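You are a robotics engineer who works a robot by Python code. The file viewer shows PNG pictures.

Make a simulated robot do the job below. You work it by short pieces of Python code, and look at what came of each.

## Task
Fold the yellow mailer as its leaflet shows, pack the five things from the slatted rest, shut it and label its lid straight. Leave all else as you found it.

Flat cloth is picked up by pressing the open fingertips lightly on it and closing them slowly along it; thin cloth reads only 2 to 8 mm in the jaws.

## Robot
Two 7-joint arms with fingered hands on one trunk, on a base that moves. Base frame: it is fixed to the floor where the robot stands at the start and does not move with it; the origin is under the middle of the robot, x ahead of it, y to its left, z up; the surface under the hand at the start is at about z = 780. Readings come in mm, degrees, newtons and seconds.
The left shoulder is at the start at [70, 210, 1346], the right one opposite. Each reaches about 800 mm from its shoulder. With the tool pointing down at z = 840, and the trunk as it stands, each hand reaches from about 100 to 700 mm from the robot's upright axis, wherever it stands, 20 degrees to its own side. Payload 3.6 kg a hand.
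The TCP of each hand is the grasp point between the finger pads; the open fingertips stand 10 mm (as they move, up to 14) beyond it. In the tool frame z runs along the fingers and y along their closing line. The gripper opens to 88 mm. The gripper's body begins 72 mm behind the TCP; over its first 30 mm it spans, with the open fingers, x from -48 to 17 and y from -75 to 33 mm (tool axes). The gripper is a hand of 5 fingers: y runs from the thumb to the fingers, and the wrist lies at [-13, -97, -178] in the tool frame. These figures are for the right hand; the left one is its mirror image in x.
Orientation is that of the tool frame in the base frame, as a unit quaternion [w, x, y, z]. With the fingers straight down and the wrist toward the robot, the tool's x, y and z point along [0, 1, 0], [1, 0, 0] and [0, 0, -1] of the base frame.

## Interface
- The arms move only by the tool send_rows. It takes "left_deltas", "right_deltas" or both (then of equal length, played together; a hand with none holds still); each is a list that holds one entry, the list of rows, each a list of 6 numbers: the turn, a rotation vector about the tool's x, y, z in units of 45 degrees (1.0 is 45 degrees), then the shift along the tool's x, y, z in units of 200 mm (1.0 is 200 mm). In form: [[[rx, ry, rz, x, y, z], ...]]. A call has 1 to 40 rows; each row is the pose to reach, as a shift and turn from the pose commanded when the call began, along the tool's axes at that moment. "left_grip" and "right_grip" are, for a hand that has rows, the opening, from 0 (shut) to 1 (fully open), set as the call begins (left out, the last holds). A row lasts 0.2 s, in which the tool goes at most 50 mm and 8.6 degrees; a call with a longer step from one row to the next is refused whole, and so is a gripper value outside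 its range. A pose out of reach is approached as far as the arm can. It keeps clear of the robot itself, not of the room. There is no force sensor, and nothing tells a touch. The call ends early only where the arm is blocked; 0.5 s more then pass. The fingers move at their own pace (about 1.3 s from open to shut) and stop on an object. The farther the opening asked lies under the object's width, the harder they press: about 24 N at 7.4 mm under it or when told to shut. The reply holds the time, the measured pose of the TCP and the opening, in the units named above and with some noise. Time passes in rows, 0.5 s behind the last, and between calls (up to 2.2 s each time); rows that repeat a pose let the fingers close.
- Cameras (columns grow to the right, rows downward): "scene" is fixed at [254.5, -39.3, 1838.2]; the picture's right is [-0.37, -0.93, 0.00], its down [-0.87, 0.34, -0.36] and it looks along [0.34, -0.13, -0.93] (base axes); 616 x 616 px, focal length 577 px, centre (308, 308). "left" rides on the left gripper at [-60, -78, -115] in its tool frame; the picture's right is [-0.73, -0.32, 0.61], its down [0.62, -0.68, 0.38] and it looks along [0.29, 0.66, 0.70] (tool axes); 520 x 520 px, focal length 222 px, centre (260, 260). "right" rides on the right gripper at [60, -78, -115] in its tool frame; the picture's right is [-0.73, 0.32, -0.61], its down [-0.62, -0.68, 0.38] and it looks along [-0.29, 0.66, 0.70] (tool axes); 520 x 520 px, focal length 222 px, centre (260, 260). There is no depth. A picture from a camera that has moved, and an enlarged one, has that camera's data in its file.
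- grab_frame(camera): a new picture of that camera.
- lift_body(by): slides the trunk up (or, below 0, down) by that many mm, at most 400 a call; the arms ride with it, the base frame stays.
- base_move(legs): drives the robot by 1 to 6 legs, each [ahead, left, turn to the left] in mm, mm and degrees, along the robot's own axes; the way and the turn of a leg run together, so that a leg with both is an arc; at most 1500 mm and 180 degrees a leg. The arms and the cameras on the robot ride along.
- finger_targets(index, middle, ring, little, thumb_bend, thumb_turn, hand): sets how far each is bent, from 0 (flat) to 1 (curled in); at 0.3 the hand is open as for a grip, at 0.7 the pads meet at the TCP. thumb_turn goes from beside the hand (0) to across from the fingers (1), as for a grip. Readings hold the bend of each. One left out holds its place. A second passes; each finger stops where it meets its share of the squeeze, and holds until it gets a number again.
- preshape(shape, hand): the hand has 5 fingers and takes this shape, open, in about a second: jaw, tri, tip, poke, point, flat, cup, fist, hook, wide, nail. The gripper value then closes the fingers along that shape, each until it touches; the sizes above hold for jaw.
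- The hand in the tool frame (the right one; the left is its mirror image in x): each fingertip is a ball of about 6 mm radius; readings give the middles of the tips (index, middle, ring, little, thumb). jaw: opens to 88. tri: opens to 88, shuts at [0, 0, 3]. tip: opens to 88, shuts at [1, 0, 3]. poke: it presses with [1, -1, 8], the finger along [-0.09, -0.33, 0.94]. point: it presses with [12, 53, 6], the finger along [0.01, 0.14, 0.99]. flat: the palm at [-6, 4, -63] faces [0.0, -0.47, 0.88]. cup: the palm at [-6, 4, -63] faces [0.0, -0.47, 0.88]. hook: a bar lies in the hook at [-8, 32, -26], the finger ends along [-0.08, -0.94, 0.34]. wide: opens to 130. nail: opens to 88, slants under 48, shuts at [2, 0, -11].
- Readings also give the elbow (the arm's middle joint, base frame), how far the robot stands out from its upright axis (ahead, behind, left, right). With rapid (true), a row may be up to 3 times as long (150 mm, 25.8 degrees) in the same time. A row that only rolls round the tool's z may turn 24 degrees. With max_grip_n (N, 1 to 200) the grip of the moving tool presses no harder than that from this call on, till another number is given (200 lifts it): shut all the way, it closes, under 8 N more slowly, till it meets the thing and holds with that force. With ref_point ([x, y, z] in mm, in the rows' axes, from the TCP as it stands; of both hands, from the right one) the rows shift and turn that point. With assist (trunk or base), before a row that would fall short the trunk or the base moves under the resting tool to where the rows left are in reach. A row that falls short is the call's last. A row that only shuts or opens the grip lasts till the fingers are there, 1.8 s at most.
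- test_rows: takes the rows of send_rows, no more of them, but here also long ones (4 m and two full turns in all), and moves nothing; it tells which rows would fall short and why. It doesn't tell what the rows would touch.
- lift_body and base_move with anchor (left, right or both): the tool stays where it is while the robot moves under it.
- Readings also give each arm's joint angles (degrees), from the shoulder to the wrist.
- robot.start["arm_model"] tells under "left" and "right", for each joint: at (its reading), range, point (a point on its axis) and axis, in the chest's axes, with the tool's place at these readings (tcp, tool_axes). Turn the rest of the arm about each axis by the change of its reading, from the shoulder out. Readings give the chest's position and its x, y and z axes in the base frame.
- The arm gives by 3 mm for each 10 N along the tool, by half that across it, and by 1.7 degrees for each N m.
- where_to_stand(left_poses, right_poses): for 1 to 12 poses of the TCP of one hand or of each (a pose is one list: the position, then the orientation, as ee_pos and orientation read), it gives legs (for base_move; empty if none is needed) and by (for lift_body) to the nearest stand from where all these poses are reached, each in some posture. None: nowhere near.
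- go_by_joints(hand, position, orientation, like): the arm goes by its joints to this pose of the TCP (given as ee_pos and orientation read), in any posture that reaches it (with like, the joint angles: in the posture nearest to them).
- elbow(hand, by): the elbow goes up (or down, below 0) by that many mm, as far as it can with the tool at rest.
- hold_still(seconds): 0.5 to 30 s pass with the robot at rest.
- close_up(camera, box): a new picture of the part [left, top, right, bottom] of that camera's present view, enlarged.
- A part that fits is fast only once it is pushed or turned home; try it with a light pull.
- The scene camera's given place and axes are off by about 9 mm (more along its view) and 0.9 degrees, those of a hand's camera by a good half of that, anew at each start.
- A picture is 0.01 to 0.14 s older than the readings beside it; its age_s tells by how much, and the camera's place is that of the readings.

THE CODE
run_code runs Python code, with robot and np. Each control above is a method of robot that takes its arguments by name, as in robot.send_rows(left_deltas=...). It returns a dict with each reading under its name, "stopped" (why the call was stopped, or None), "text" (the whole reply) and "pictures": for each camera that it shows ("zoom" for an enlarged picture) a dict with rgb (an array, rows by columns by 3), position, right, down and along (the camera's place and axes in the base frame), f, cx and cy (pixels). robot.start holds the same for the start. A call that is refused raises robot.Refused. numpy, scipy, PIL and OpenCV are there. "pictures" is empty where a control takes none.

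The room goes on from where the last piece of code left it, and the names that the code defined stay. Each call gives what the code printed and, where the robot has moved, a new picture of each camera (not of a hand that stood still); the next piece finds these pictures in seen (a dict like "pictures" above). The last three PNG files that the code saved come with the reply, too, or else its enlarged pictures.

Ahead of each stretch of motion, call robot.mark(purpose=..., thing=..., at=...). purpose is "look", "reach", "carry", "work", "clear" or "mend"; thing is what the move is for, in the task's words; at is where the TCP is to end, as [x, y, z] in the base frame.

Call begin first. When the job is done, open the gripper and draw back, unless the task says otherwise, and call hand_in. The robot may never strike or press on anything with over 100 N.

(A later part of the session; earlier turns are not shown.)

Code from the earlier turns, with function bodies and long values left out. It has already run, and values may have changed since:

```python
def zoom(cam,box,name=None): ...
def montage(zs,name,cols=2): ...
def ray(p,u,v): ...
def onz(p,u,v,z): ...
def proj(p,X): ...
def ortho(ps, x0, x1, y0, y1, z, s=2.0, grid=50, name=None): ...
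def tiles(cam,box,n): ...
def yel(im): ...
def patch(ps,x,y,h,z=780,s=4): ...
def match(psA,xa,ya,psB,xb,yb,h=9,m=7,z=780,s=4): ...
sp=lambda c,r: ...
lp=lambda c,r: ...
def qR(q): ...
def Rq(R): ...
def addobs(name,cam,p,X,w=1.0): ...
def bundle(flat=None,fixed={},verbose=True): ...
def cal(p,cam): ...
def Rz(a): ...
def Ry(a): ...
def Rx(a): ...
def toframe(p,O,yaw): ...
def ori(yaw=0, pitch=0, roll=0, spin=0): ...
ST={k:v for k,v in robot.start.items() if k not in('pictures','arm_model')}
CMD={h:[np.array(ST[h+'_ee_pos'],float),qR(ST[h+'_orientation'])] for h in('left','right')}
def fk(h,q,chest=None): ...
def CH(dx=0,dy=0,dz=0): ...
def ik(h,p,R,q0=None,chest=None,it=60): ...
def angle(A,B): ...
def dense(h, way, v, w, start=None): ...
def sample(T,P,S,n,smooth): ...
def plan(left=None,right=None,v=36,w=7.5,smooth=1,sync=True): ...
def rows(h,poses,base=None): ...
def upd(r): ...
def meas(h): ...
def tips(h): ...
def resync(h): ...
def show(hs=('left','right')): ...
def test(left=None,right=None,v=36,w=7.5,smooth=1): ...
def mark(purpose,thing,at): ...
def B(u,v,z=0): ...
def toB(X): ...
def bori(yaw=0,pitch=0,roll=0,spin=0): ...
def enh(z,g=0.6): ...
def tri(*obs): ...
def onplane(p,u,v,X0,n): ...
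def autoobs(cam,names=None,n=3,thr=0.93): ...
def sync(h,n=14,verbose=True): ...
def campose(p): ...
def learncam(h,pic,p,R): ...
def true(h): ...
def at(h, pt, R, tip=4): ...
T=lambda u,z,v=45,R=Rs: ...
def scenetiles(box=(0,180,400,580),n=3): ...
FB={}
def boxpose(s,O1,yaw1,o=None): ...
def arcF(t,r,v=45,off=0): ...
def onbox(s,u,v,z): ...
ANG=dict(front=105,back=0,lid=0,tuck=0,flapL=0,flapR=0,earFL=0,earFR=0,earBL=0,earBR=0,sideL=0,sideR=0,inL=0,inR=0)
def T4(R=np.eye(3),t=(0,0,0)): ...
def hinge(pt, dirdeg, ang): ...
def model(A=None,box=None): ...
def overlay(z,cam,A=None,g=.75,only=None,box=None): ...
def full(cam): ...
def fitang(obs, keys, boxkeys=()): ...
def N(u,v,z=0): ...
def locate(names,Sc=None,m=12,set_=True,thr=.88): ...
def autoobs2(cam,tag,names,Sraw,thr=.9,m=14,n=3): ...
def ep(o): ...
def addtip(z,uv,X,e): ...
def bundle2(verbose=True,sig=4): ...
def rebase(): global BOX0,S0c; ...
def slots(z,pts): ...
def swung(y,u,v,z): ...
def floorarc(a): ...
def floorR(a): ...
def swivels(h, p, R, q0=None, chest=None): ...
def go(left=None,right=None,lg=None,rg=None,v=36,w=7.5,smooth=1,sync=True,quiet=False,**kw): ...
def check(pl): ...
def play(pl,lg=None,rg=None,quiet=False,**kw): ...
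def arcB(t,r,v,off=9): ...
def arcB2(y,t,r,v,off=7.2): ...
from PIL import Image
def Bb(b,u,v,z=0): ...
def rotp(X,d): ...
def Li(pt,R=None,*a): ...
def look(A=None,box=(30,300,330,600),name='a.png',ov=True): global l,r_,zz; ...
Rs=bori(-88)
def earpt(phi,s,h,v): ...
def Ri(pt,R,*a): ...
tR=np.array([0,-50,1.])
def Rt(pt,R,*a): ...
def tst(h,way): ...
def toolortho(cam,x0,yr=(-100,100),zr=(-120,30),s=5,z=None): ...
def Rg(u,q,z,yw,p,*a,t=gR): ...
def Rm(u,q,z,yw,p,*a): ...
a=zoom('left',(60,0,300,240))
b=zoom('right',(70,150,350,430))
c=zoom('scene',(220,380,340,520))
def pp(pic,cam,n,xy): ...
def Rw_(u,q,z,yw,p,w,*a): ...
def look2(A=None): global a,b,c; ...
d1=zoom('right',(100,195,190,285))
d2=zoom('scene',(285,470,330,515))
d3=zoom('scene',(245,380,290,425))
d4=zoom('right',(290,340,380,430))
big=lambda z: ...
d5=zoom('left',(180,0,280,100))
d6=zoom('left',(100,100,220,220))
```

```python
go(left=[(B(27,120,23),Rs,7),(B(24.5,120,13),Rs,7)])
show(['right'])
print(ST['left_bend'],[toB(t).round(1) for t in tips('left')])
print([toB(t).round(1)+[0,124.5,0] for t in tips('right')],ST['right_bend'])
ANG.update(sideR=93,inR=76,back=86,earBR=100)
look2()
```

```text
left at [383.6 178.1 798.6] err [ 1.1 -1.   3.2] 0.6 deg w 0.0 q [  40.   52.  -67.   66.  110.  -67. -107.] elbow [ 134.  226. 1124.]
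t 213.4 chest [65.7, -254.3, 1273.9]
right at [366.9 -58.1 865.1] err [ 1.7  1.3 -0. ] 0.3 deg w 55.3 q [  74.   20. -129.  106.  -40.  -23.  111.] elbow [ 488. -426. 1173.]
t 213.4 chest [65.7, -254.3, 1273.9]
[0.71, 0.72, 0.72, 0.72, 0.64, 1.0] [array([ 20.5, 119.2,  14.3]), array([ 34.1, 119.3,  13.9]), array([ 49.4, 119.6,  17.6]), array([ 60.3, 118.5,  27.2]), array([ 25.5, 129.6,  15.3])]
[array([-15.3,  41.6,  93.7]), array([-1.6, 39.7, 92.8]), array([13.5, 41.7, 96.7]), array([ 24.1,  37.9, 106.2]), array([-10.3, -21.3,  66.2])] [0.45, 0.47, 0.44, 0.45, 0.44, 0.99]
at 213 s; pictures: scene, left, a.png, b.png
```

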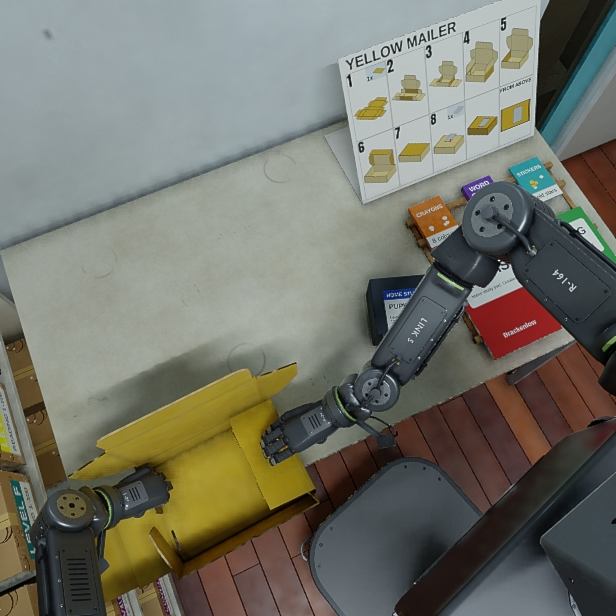

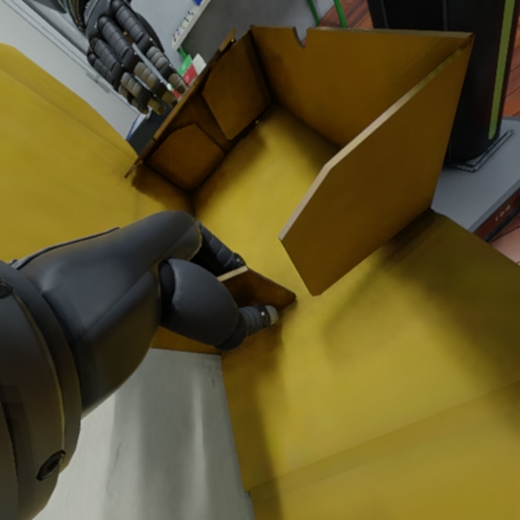

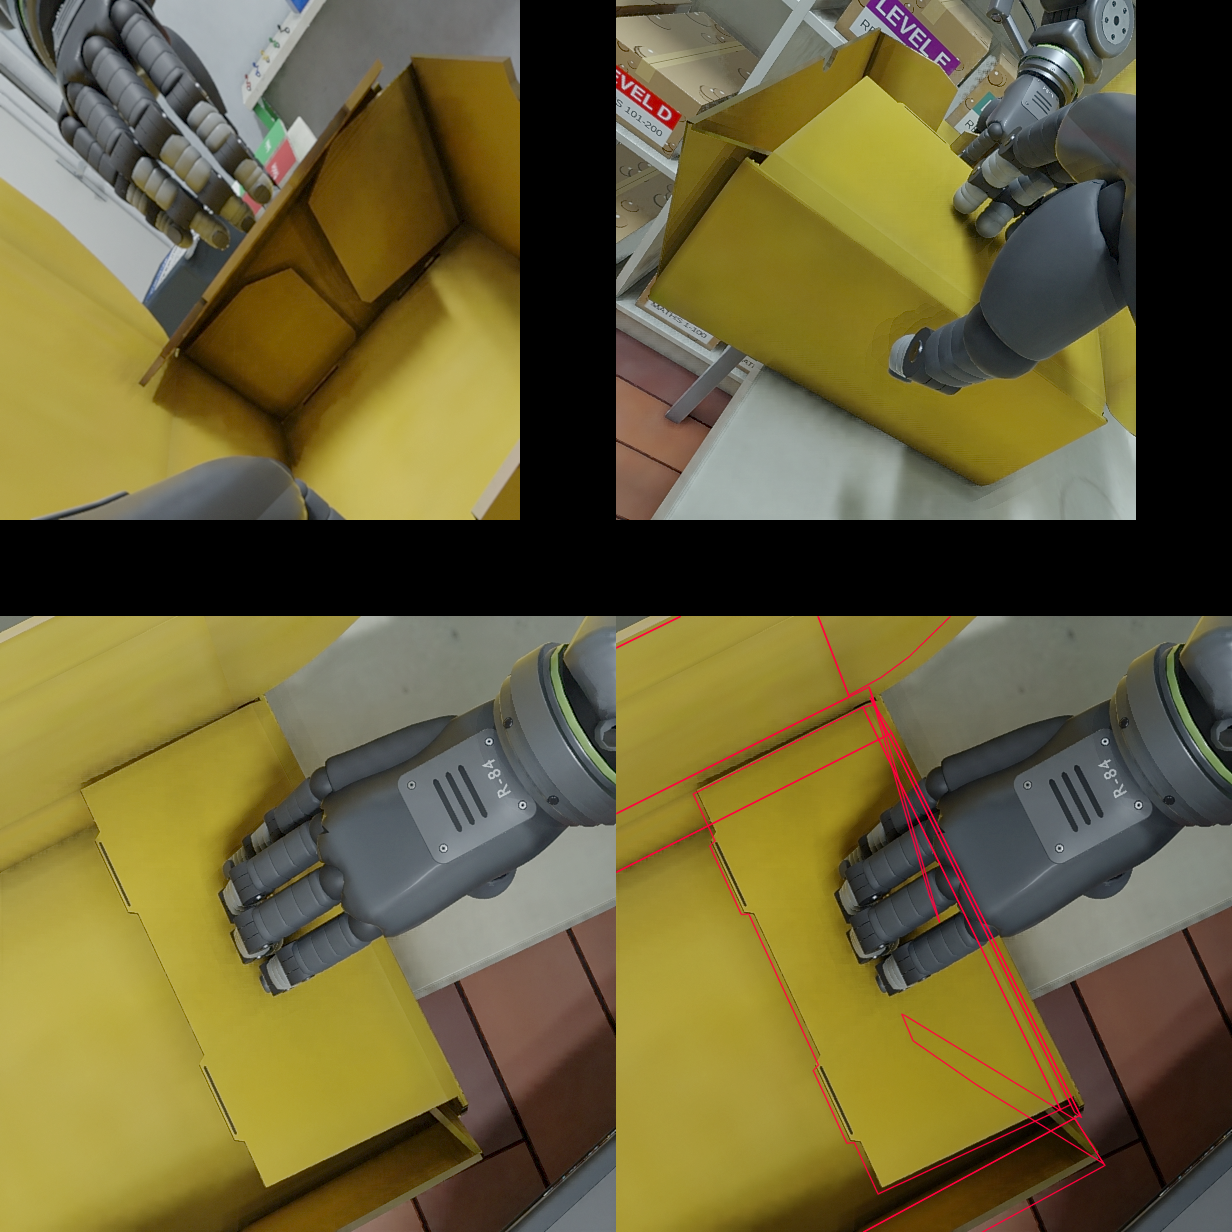

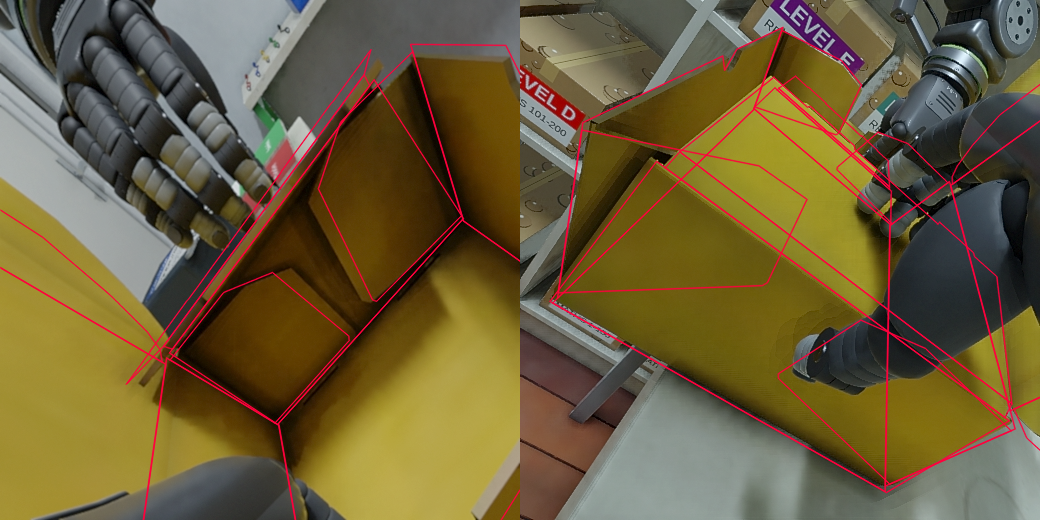

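```python
Sc=locate(['slotLf1','slotLf0','inLb','inLf'] if 'inLf' in FB else ['slotLf1','slotLf0','inLb'],m=6)
print(list(FB))
fitang([(c,'scene',(81,177),'inR',(72.5,79.5,-1.3)),(c,'scene',(266,570),'inR',(72.5,-79.5,-1.3)),(c,'scene',(467,492),'sideR',(75.5,-86,-1.3)),(b,'right',(133,158),'sideR',(75.5,-86,-1.3)),(b,'right',(249,75),'inR',(72.5,-79.5,-1.3)),(a,'left',(139,381),'inR',(72.5,79.5,-1.3)),(a,'left',(379,61),'inR',(72.5,-79.5,-1.3))],['sideR','inR'])
fitang([(a,'left',(309,203),'earFR',(81,-57)),(a,'left',(367,302),'earFR',(80,-3)),(c,'scene',(480,538),'front',(75.5,122)),(b,'right',(68,122),'front',(75.5,122))],['front','earFR'])
fitang([(a,'left',(290,268),'earBR',(81,57)),(a,'left',(359,336),'earBR',(80,3)),(c,'scene',(260,82),'back',(75,-122))],['back','earBR'])
d5=zoom('left',(170,10,290,130))
montage([np.array(Image.fromarray(enh(d5,.45)).resize((616,616),Image.LANCZOS)),overlay(c,'scene')],'a.png')
```

```text
locate: too few
['slotLb1', 'slotLb0', 'slotLf1', 'slotLf0', 'slotRb1', 'slotRb0', 'slotRf0', 'flapL', 'flapR', 'inLb', 'earLb', 'earLf', 'earRf', 'lidL', 'lidR', 'tuckL', 'tuckR', 'notchL', 'notchR', 'slitLf', 'slitRf', 'slitLb', 'slitRb', 'slitLf2', 'slitRf2', 'slitLb2', 'inRb', 'inRf', 'earRb']
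{'sideR': 91.4, 'inR': 80.6}  res [0.3 2.1 0.2 2.3 3.1 3.5 1.6]
{'front': 75.0, 'earFR': 115.6}  res [1.3 2.1 2.4 1.8]
{'back': 91.1, 'earBR': 91.7}  res [0.9 1.9 1.5]
at 213 s; pictures: a.png
```

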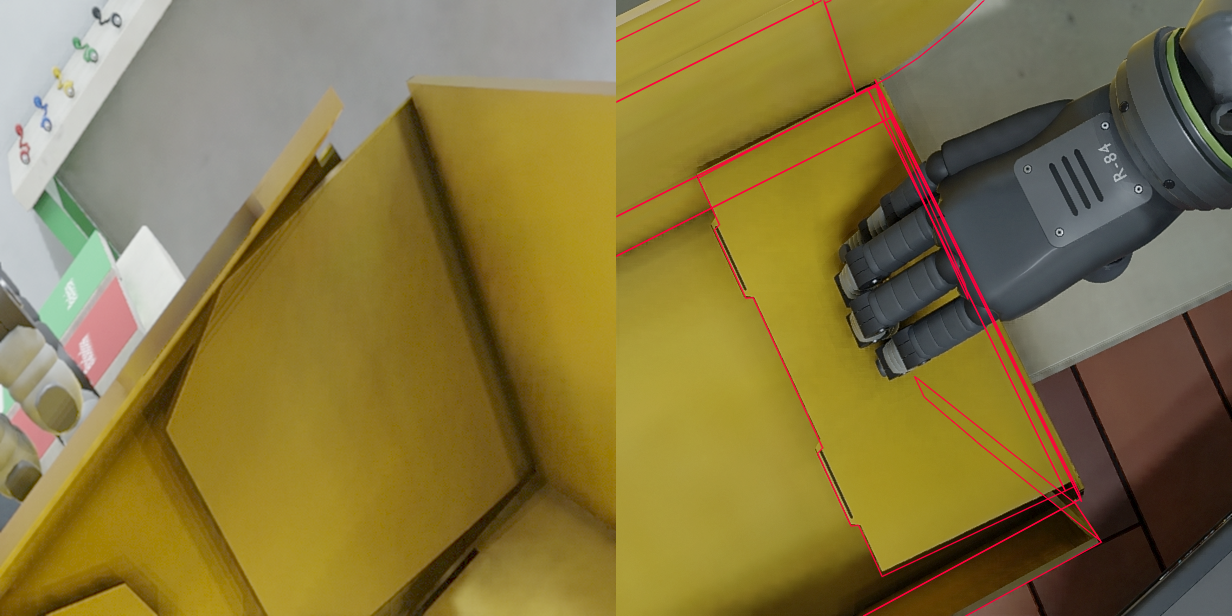

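```python
S=[Rm(-4,49,95,88,13,14),Rm(-15,52,97,68,1,20),Rm(-27,55,97,44,0,20),Rm(-35,58,97,33,9,20),Rm(-38,58,97,33,24,20),Rm(-11,58,97,33,24,9)]
tst('right',S+[Rm(-10,63,50,33,-5)])
for w in S: print(toB(w[0]+w[1]@tR).round()+[0,124.5,0])
mark('mend','yellow mailer: front wall upright for the right inner wall',S[-1][0])
go(right=S,left=[(B(24.5,120,7.5),Rs,3)],rg=1.0,sync=False)
print([toB(t).round(1)+[0,124.5,0] for t in tips('right')],ST['right_bend'])
ANG.update(front=89,earFR=91)
look2()
```

```text
20 1 ['every row is in reach']
[-17.  -47.5  74. ]
[-61.  -36.5  97. ]
[-105.    -7.5   99. ]
[-123.    12.5   83. ]
[-120.    15.5   58. ]
[-93.   15.5  58. ]
left at [382.8 178.6 795.6] err [ 0.3 -0.5  5.7] 0.5 deg w 0.0 q [  40.   51.  -67.   65.  110.  -67. -107.] elbow [ 138.  225. 1118.]
right at [318.9 -28.9 863.2] err [-1.2  1.7  1.6] 0.2 deg w 85.1 q [ -3.   4. -70. 104. -51. -62.  60.] elbow [ 190. -430.  965.]
t 218.6 chest [63.7, -255.0, 1274.1]
[array([-20.6,  71.5,  99.5]), array([-11.2,  60.6,  97.4]), array([ -5.5,  47.4, 100.5]), array([ -5.4,  32.4, 114.2]), array([-94.4,  17.9,  58.9])] [0.32, 0.3, 0.3, 0.32, 0.31, 0.96]
at 219 s; pictures: scene, right, a.png, b.png
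```

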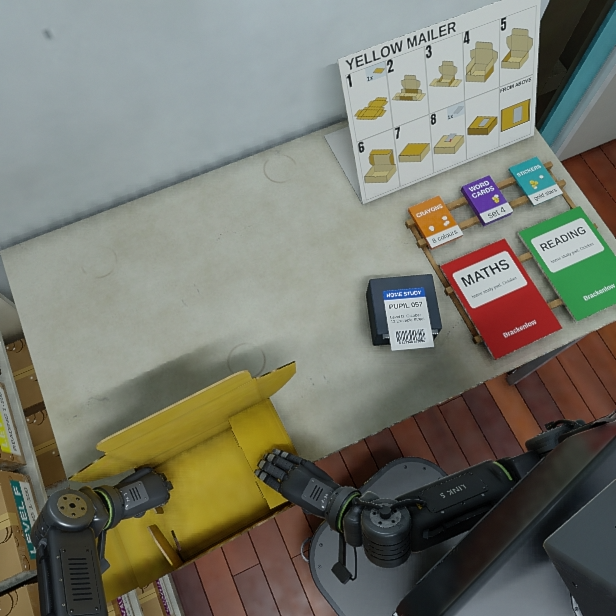

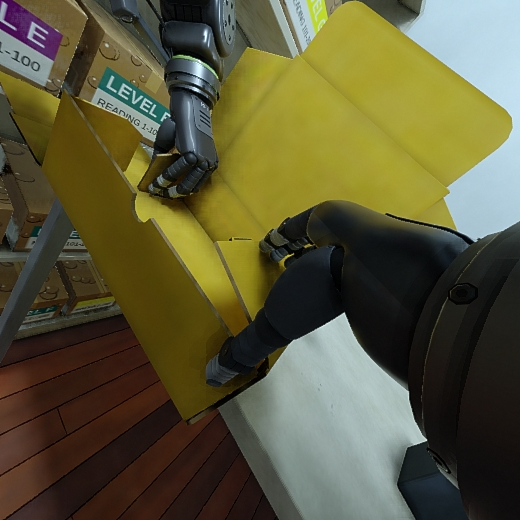

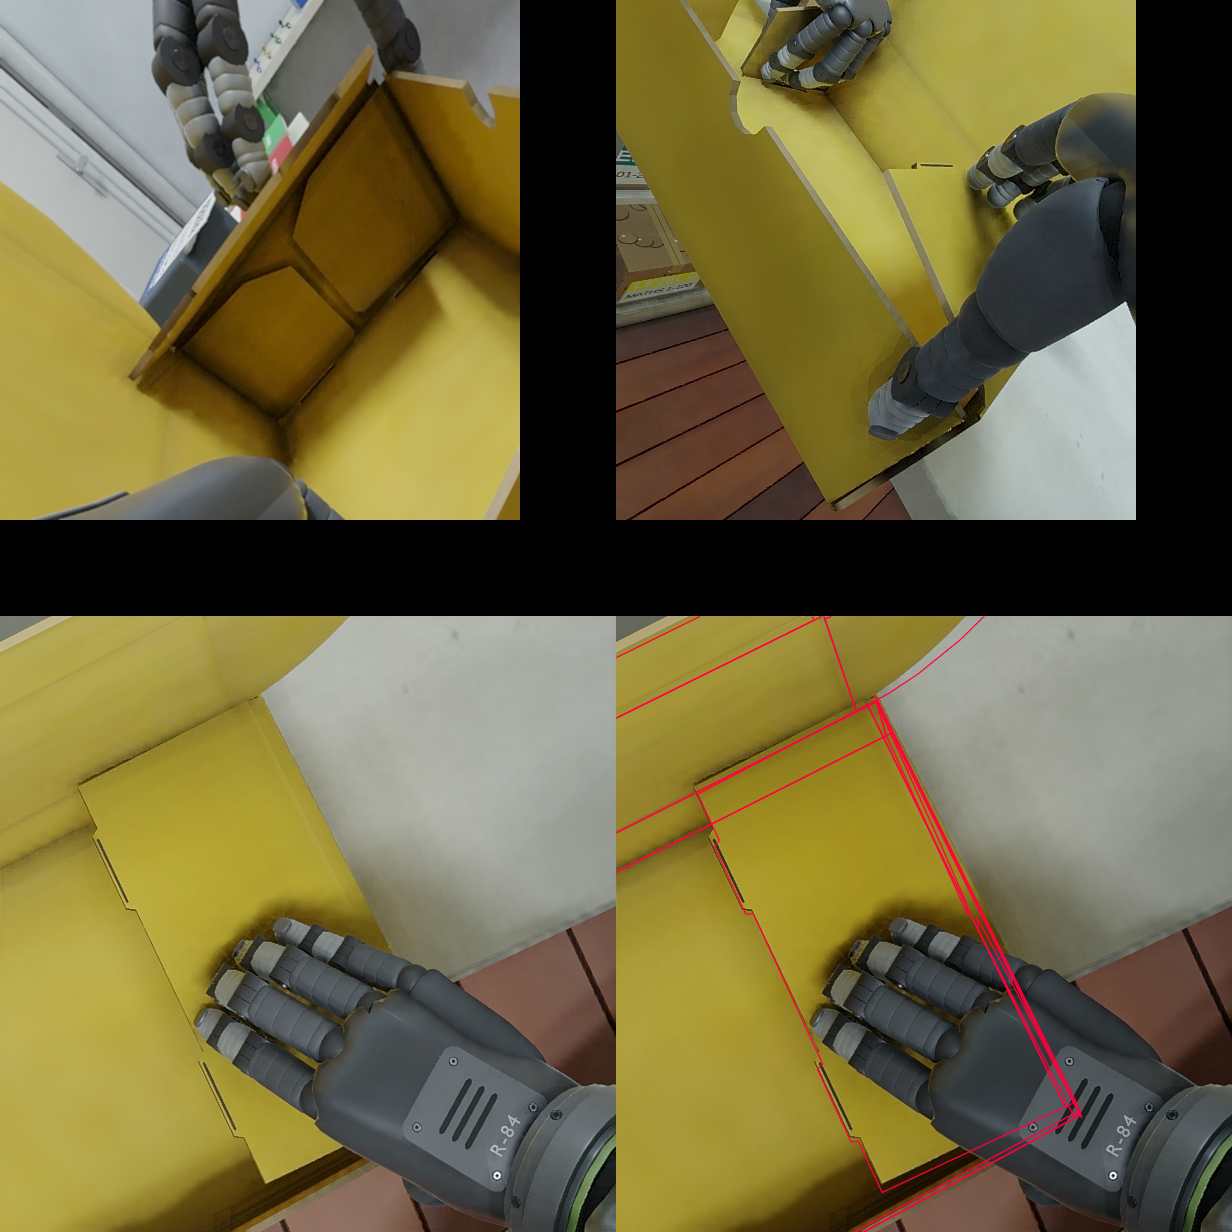

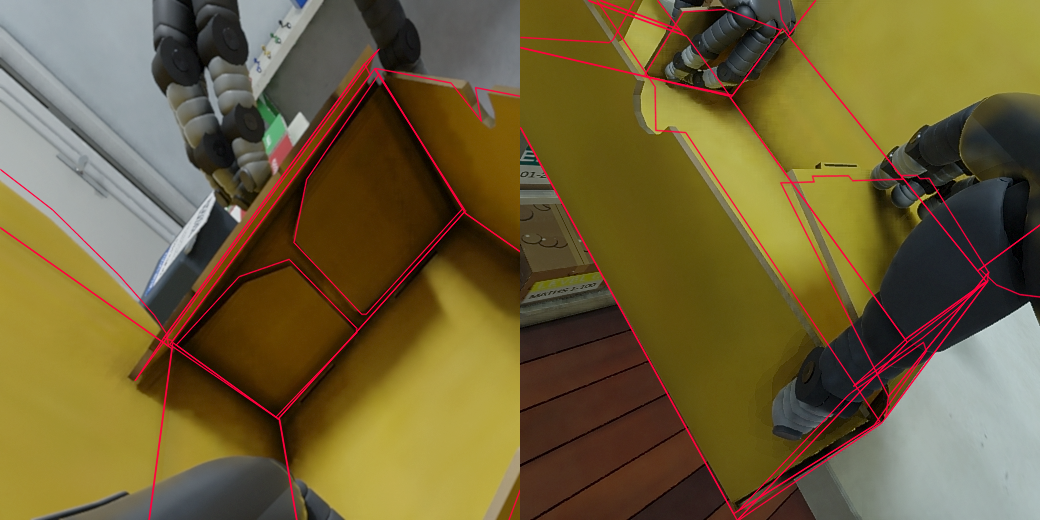

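```python
S=[Rm(-10,58,80,33,15,9),Rm(-9,58,65,33,5,9),Rm(-9.5,57,50,33,-4,9)]
mark('work','yellow mailer: right inner wall',S[-1][0])
go(right=S)
print([toB(t).round(1)+[0,124.5,0] for t in tips('right')],ST['right_bend'])
ANG.update(sideR=89,inR=133)
look2()
```

```text
right at [318.6 -32.3 840.4] err [-0.8  0.9  2.1] 0.3 deg w 81.4 q [  3.  -4. -62. 101. -21. -81.  41.] elbow [ 212. -377.  972.]
t 220.4 chest [63.3, -254.1, 1274.8]
[array([-18.5,  70.3,  53.1]), array([-10. ,  58.8,  50.4]), array([-0.8, 48.3, 54.9]), array([ 3.6, 35.7, 70.3]), array([-98.4,  12. ,  60.8])] [0.3, 0.3, 0.29, 0.32, 0.35, 0.97]
at 221 s; pictures: scene, right, a.png, b.png
```

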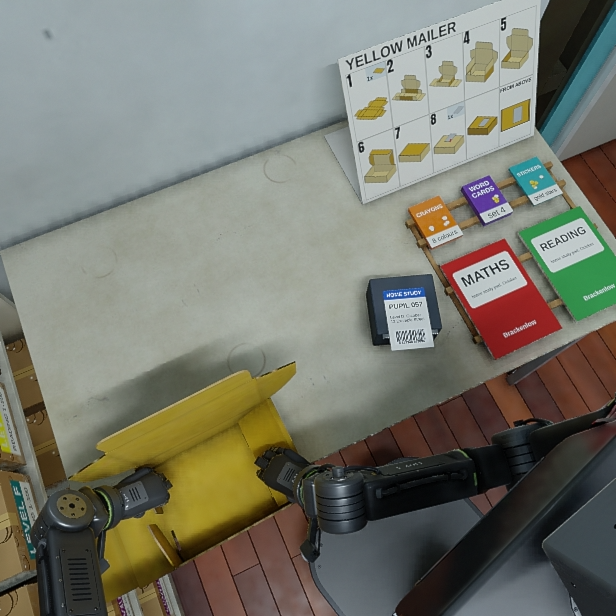

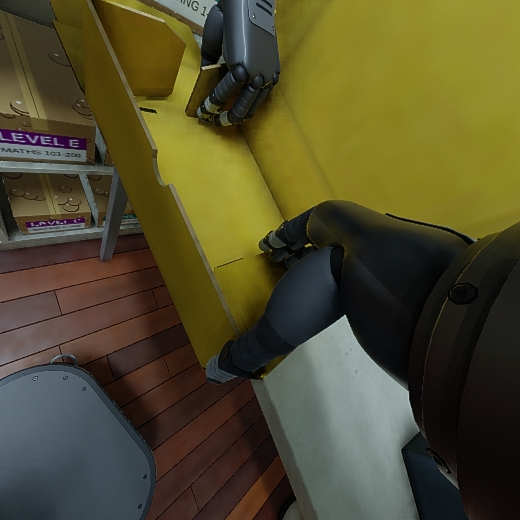

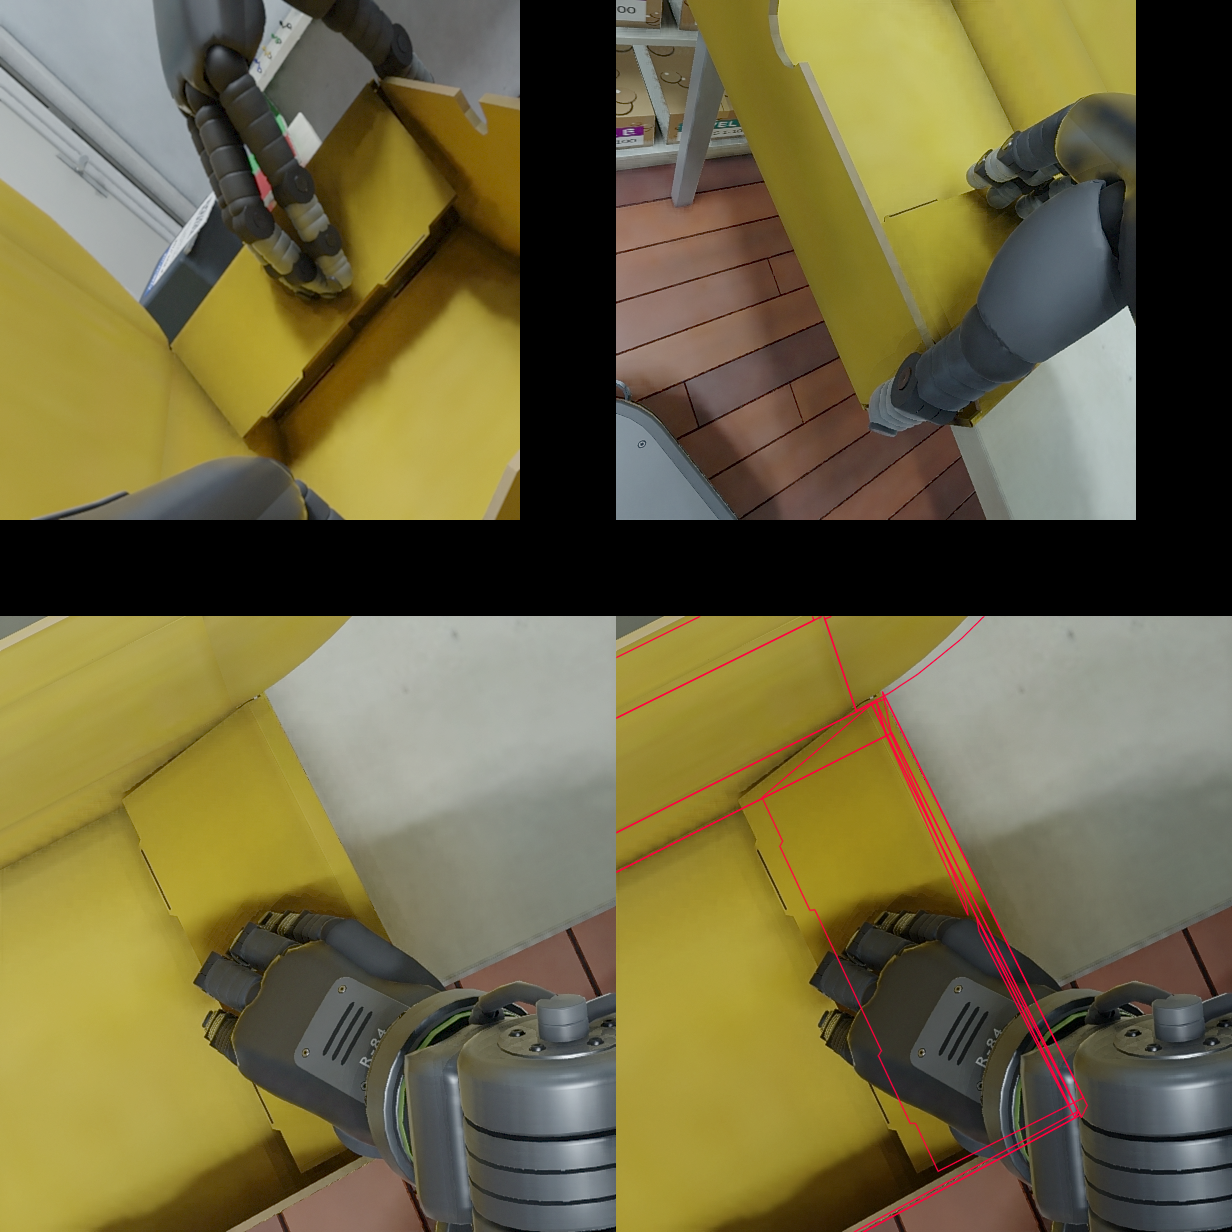

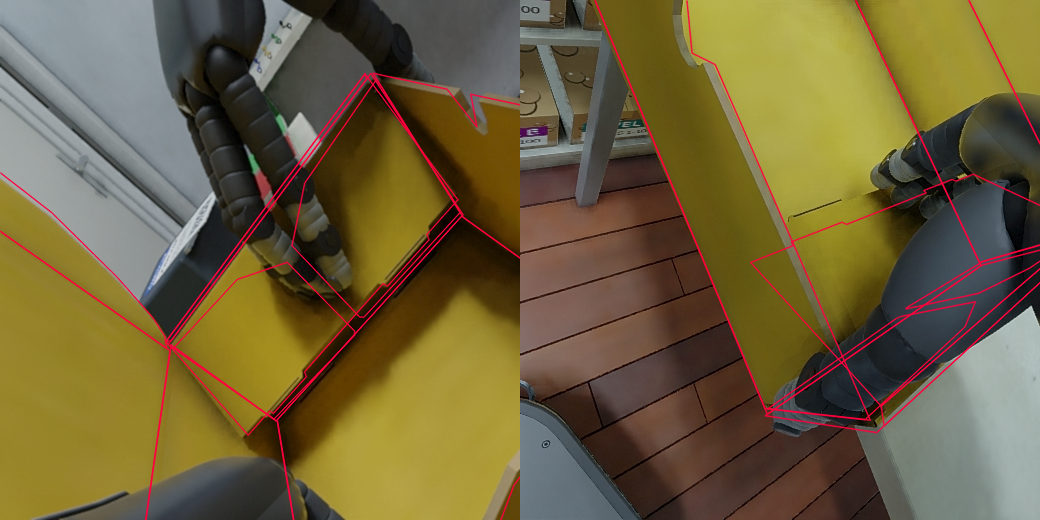

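```python
mark('work','yellow mailer: right inner wall',B(-12,-121,27))
go(right=[Rm(-28,57,51,38,-2,14),Rm(-33,56,51,52,2,14),Rm(-25,55,51,72,8,14)])
go(right=[Rw_(-3,51,50,90,14,48,14)],rg=48/88)
print([toB(t).round(1)+[0,124.5,0] for t in tips('right')],ST['right_bend'])
ANG.update(sideR=90,inR=130)
look2()
```

```text
right at [328.9 -58.9 828.1] err [ 0.6  0.8 -0.9] 0.2 deg w 81.9 q [ 15.  18. -70. 108.   9. -52.  16.] elbow [ 301. -473.  990.]
t 222.9 chest [63.7, -254.6, 1274.7]
right at [365.2 -46.2 829.1] err [1.  0.4 0.3] 0.4 deg w 59.9 q [ 33.  23. -80.  99.  39. -33.  -4.] elbow [ 381. -469. 1031.]
t 224.5 chest [64.7, -253.8, 1274.0]
[array([-17.8,  58.3,  51.6]), array([-2. , 60.8, 53.4]), array([12.1, 67.9, 58.8]), array([24.9, 53.8, 65.8]), array([-12.5,  -6.5,  36.1])] [0.41, 0.39, 0.32, 0.45, 0.45, 0.99]
at 224 s; pictures: scene, right, a.png, b.png
```

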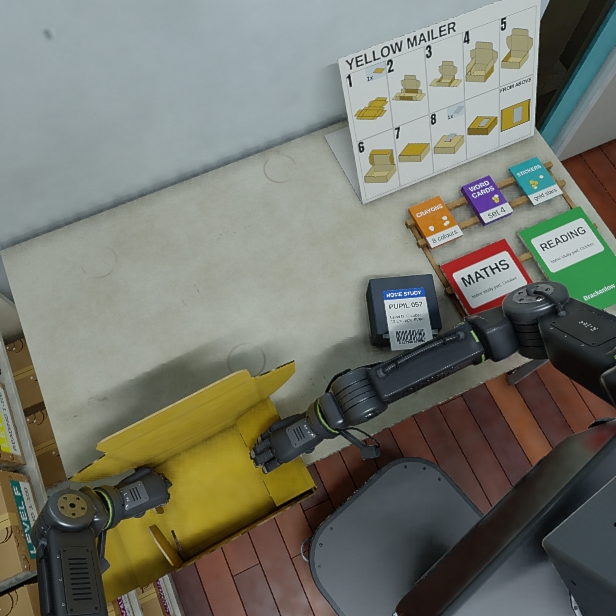

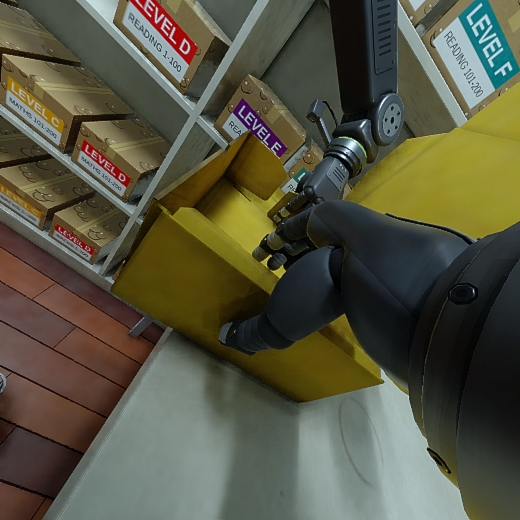

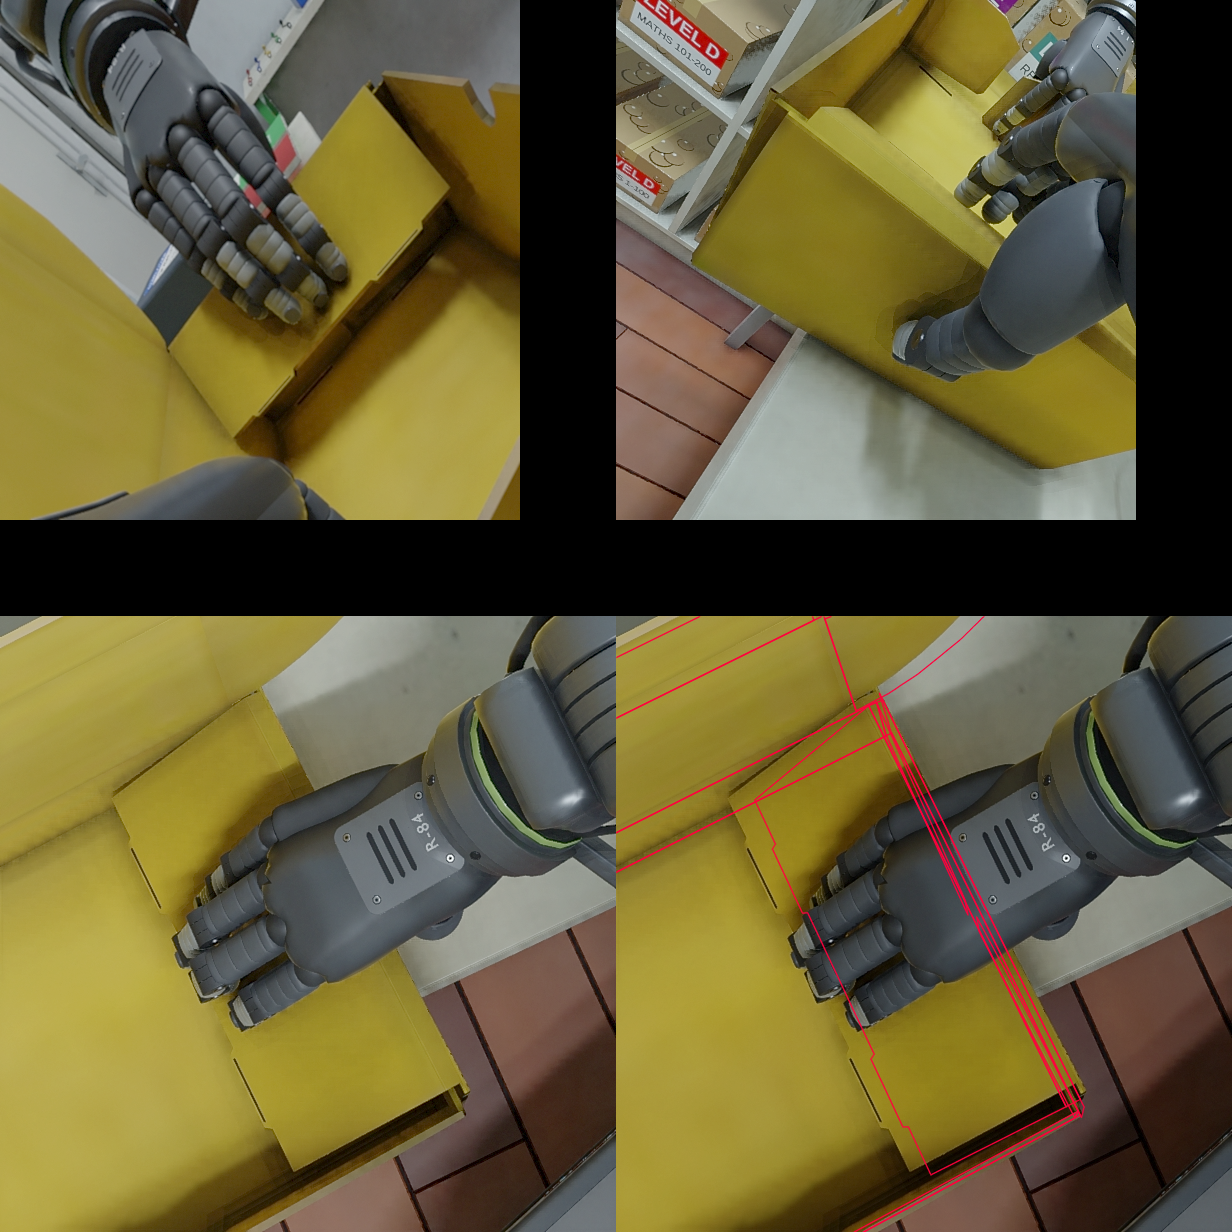

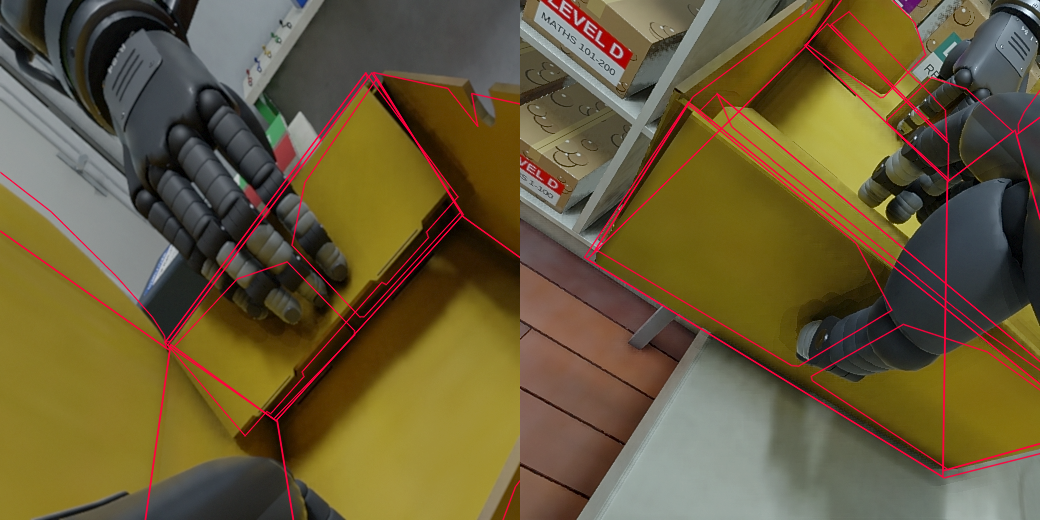

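```python
def Rq(u,q,z,yw,p,*a): return (B(u,q-124.5,z),bori(yw,p),*a)
print(toB(CMD['right'][0])+[0,124.5,0])
go(right=[Rq(-11,17,38,90,15,5),Rq(-11,6,28,90,16,5)],rg=0.0,max_grip_n=200)
print([toB(t).round(1)+[0,124.5,0] for t in tips('right')],ST['right_bend'])
ANG.update(sideR=90,inR=176)
look2()
```

```text
[-12.3  21.   46.4]
right at [367.9 -61.1 810.1] err [ 1.2  0.4 -0.3] 0.3 deg w 37.9 q [ 33.  25. -82.  97.  42. -26.  -7.] elbow [ 380. -481. 1029.]
t 226.4 chest [65.7, -254.3, 1274.4]
[array([-15. ,  32.8,  32.2]), array([-0.8, 34.2, 32.6]), array([13.2, 47. , 39.1]), array([26.4, 36.9, 46.7]), array([-10.7,  -8.3,  23.6])] [0.52, 0.5, 0.37, 0.45, 0.58, 1.0]
at 227 s; pictures: scene, right, a.png, b.png
```

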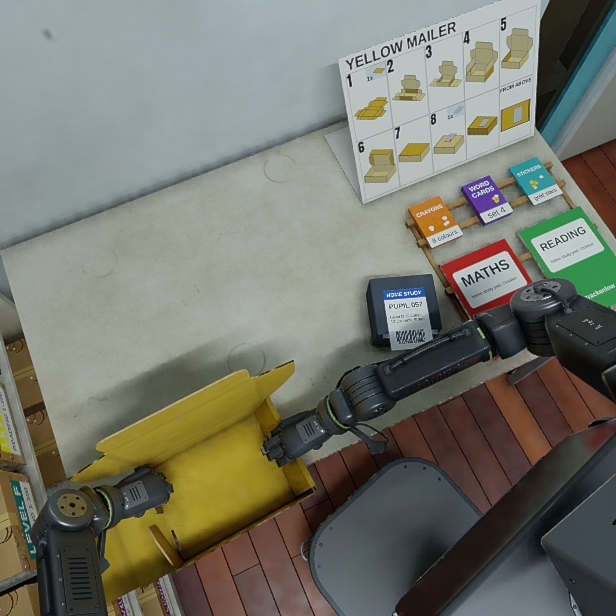

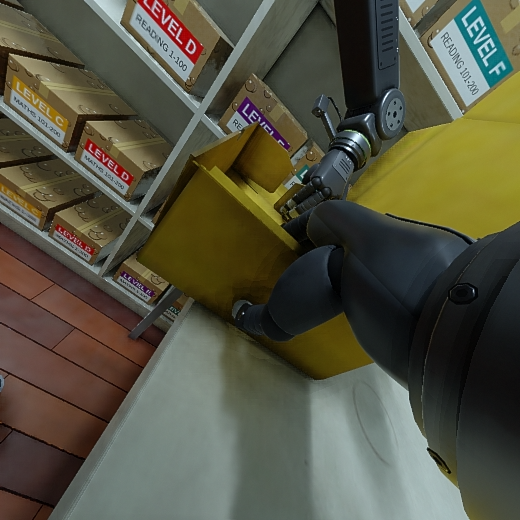

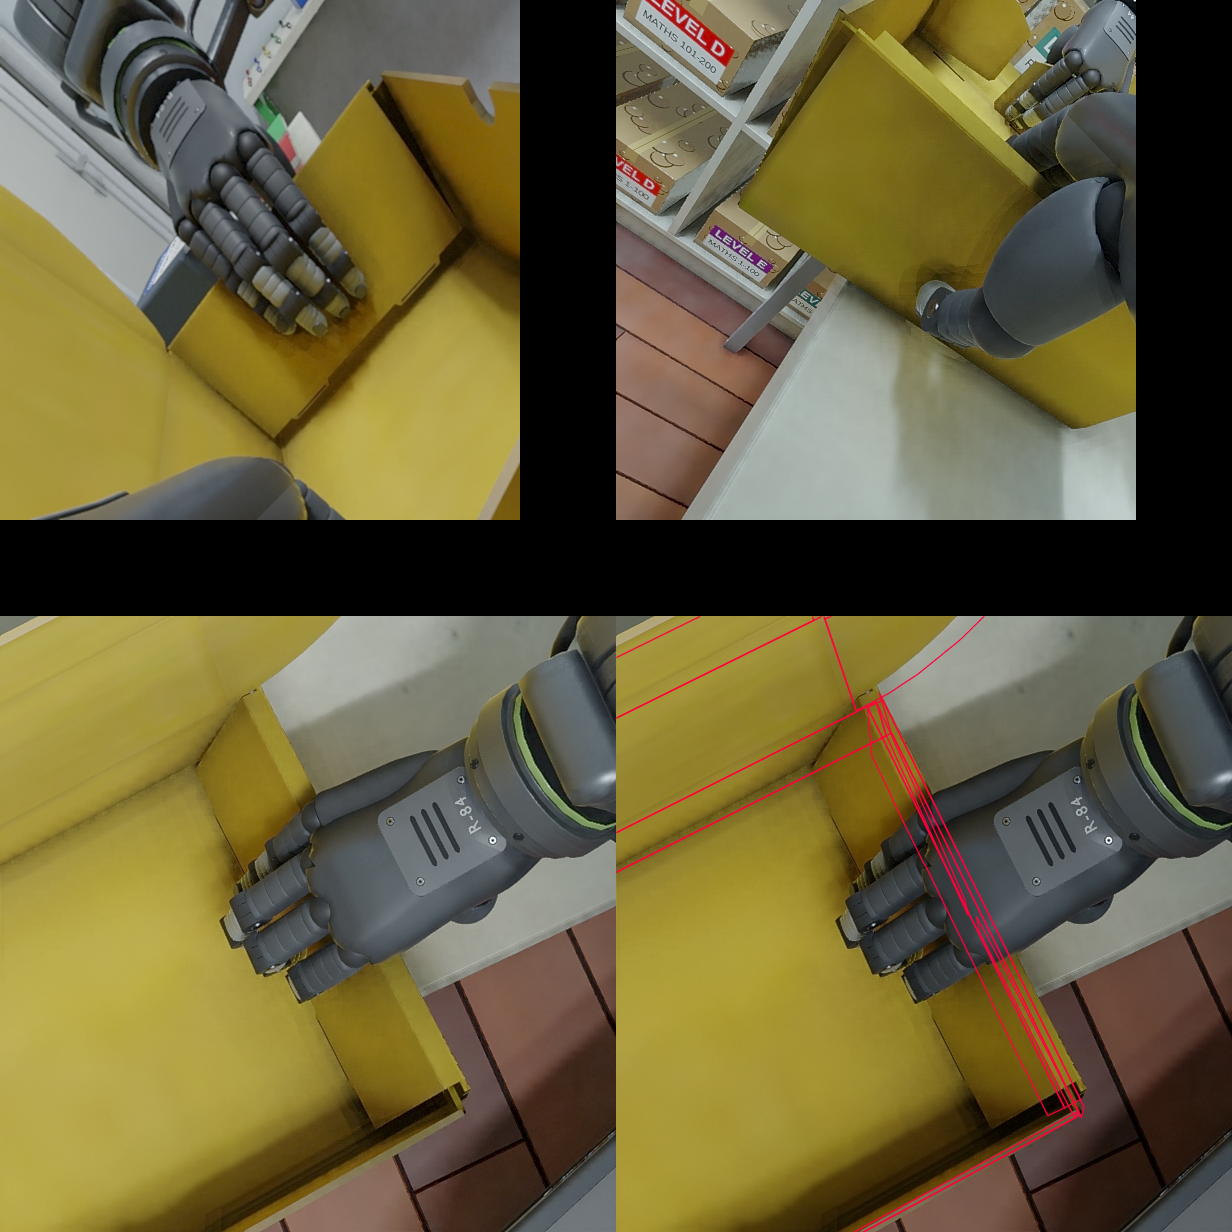

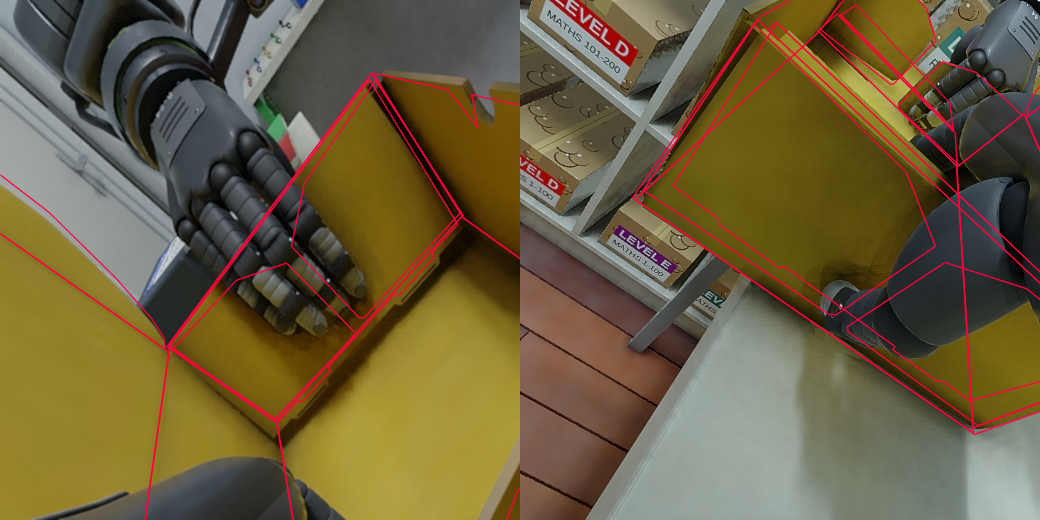

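```python
upd(robot.hold_still(seconds=1.0)); show()
print([toB(t).round(1)+[0,124.5,0] for t in tips('right')],ST['right_bend'])
look2()
```

```text
left at [384.  177.4 794.4] err [ 1.5 -1.7  4.5] 0.3 deg w 0.0 q [  40.   52.  -67.   65.  110.  -67. -107.] elbow [ 134.  225. 1118.]
right at [366.3 -63.8 810. ] err [-0.4 -2.3 -0.4] 0.4 deg w 18.5 q [ 32.  26. -82.  97.  42. -27.  -7.] elbow [ 377. -486. 1030.]
t 228.8 chest [64.8, -254.6, 1274.7]
[array([-16.8,  19. ,  29.1]), array([-2.5, 20.2, 29.2]), array([ 9.9, 20. , 33.1]), array([24. , 32.3, 46.1]), array([-13.1,  -2.9,  26.1])] [0.62, 0.62, 0.6, 0.48, 0.63, 1.0]
at 229 s; pictures: scene, right, a.png, b.png
```

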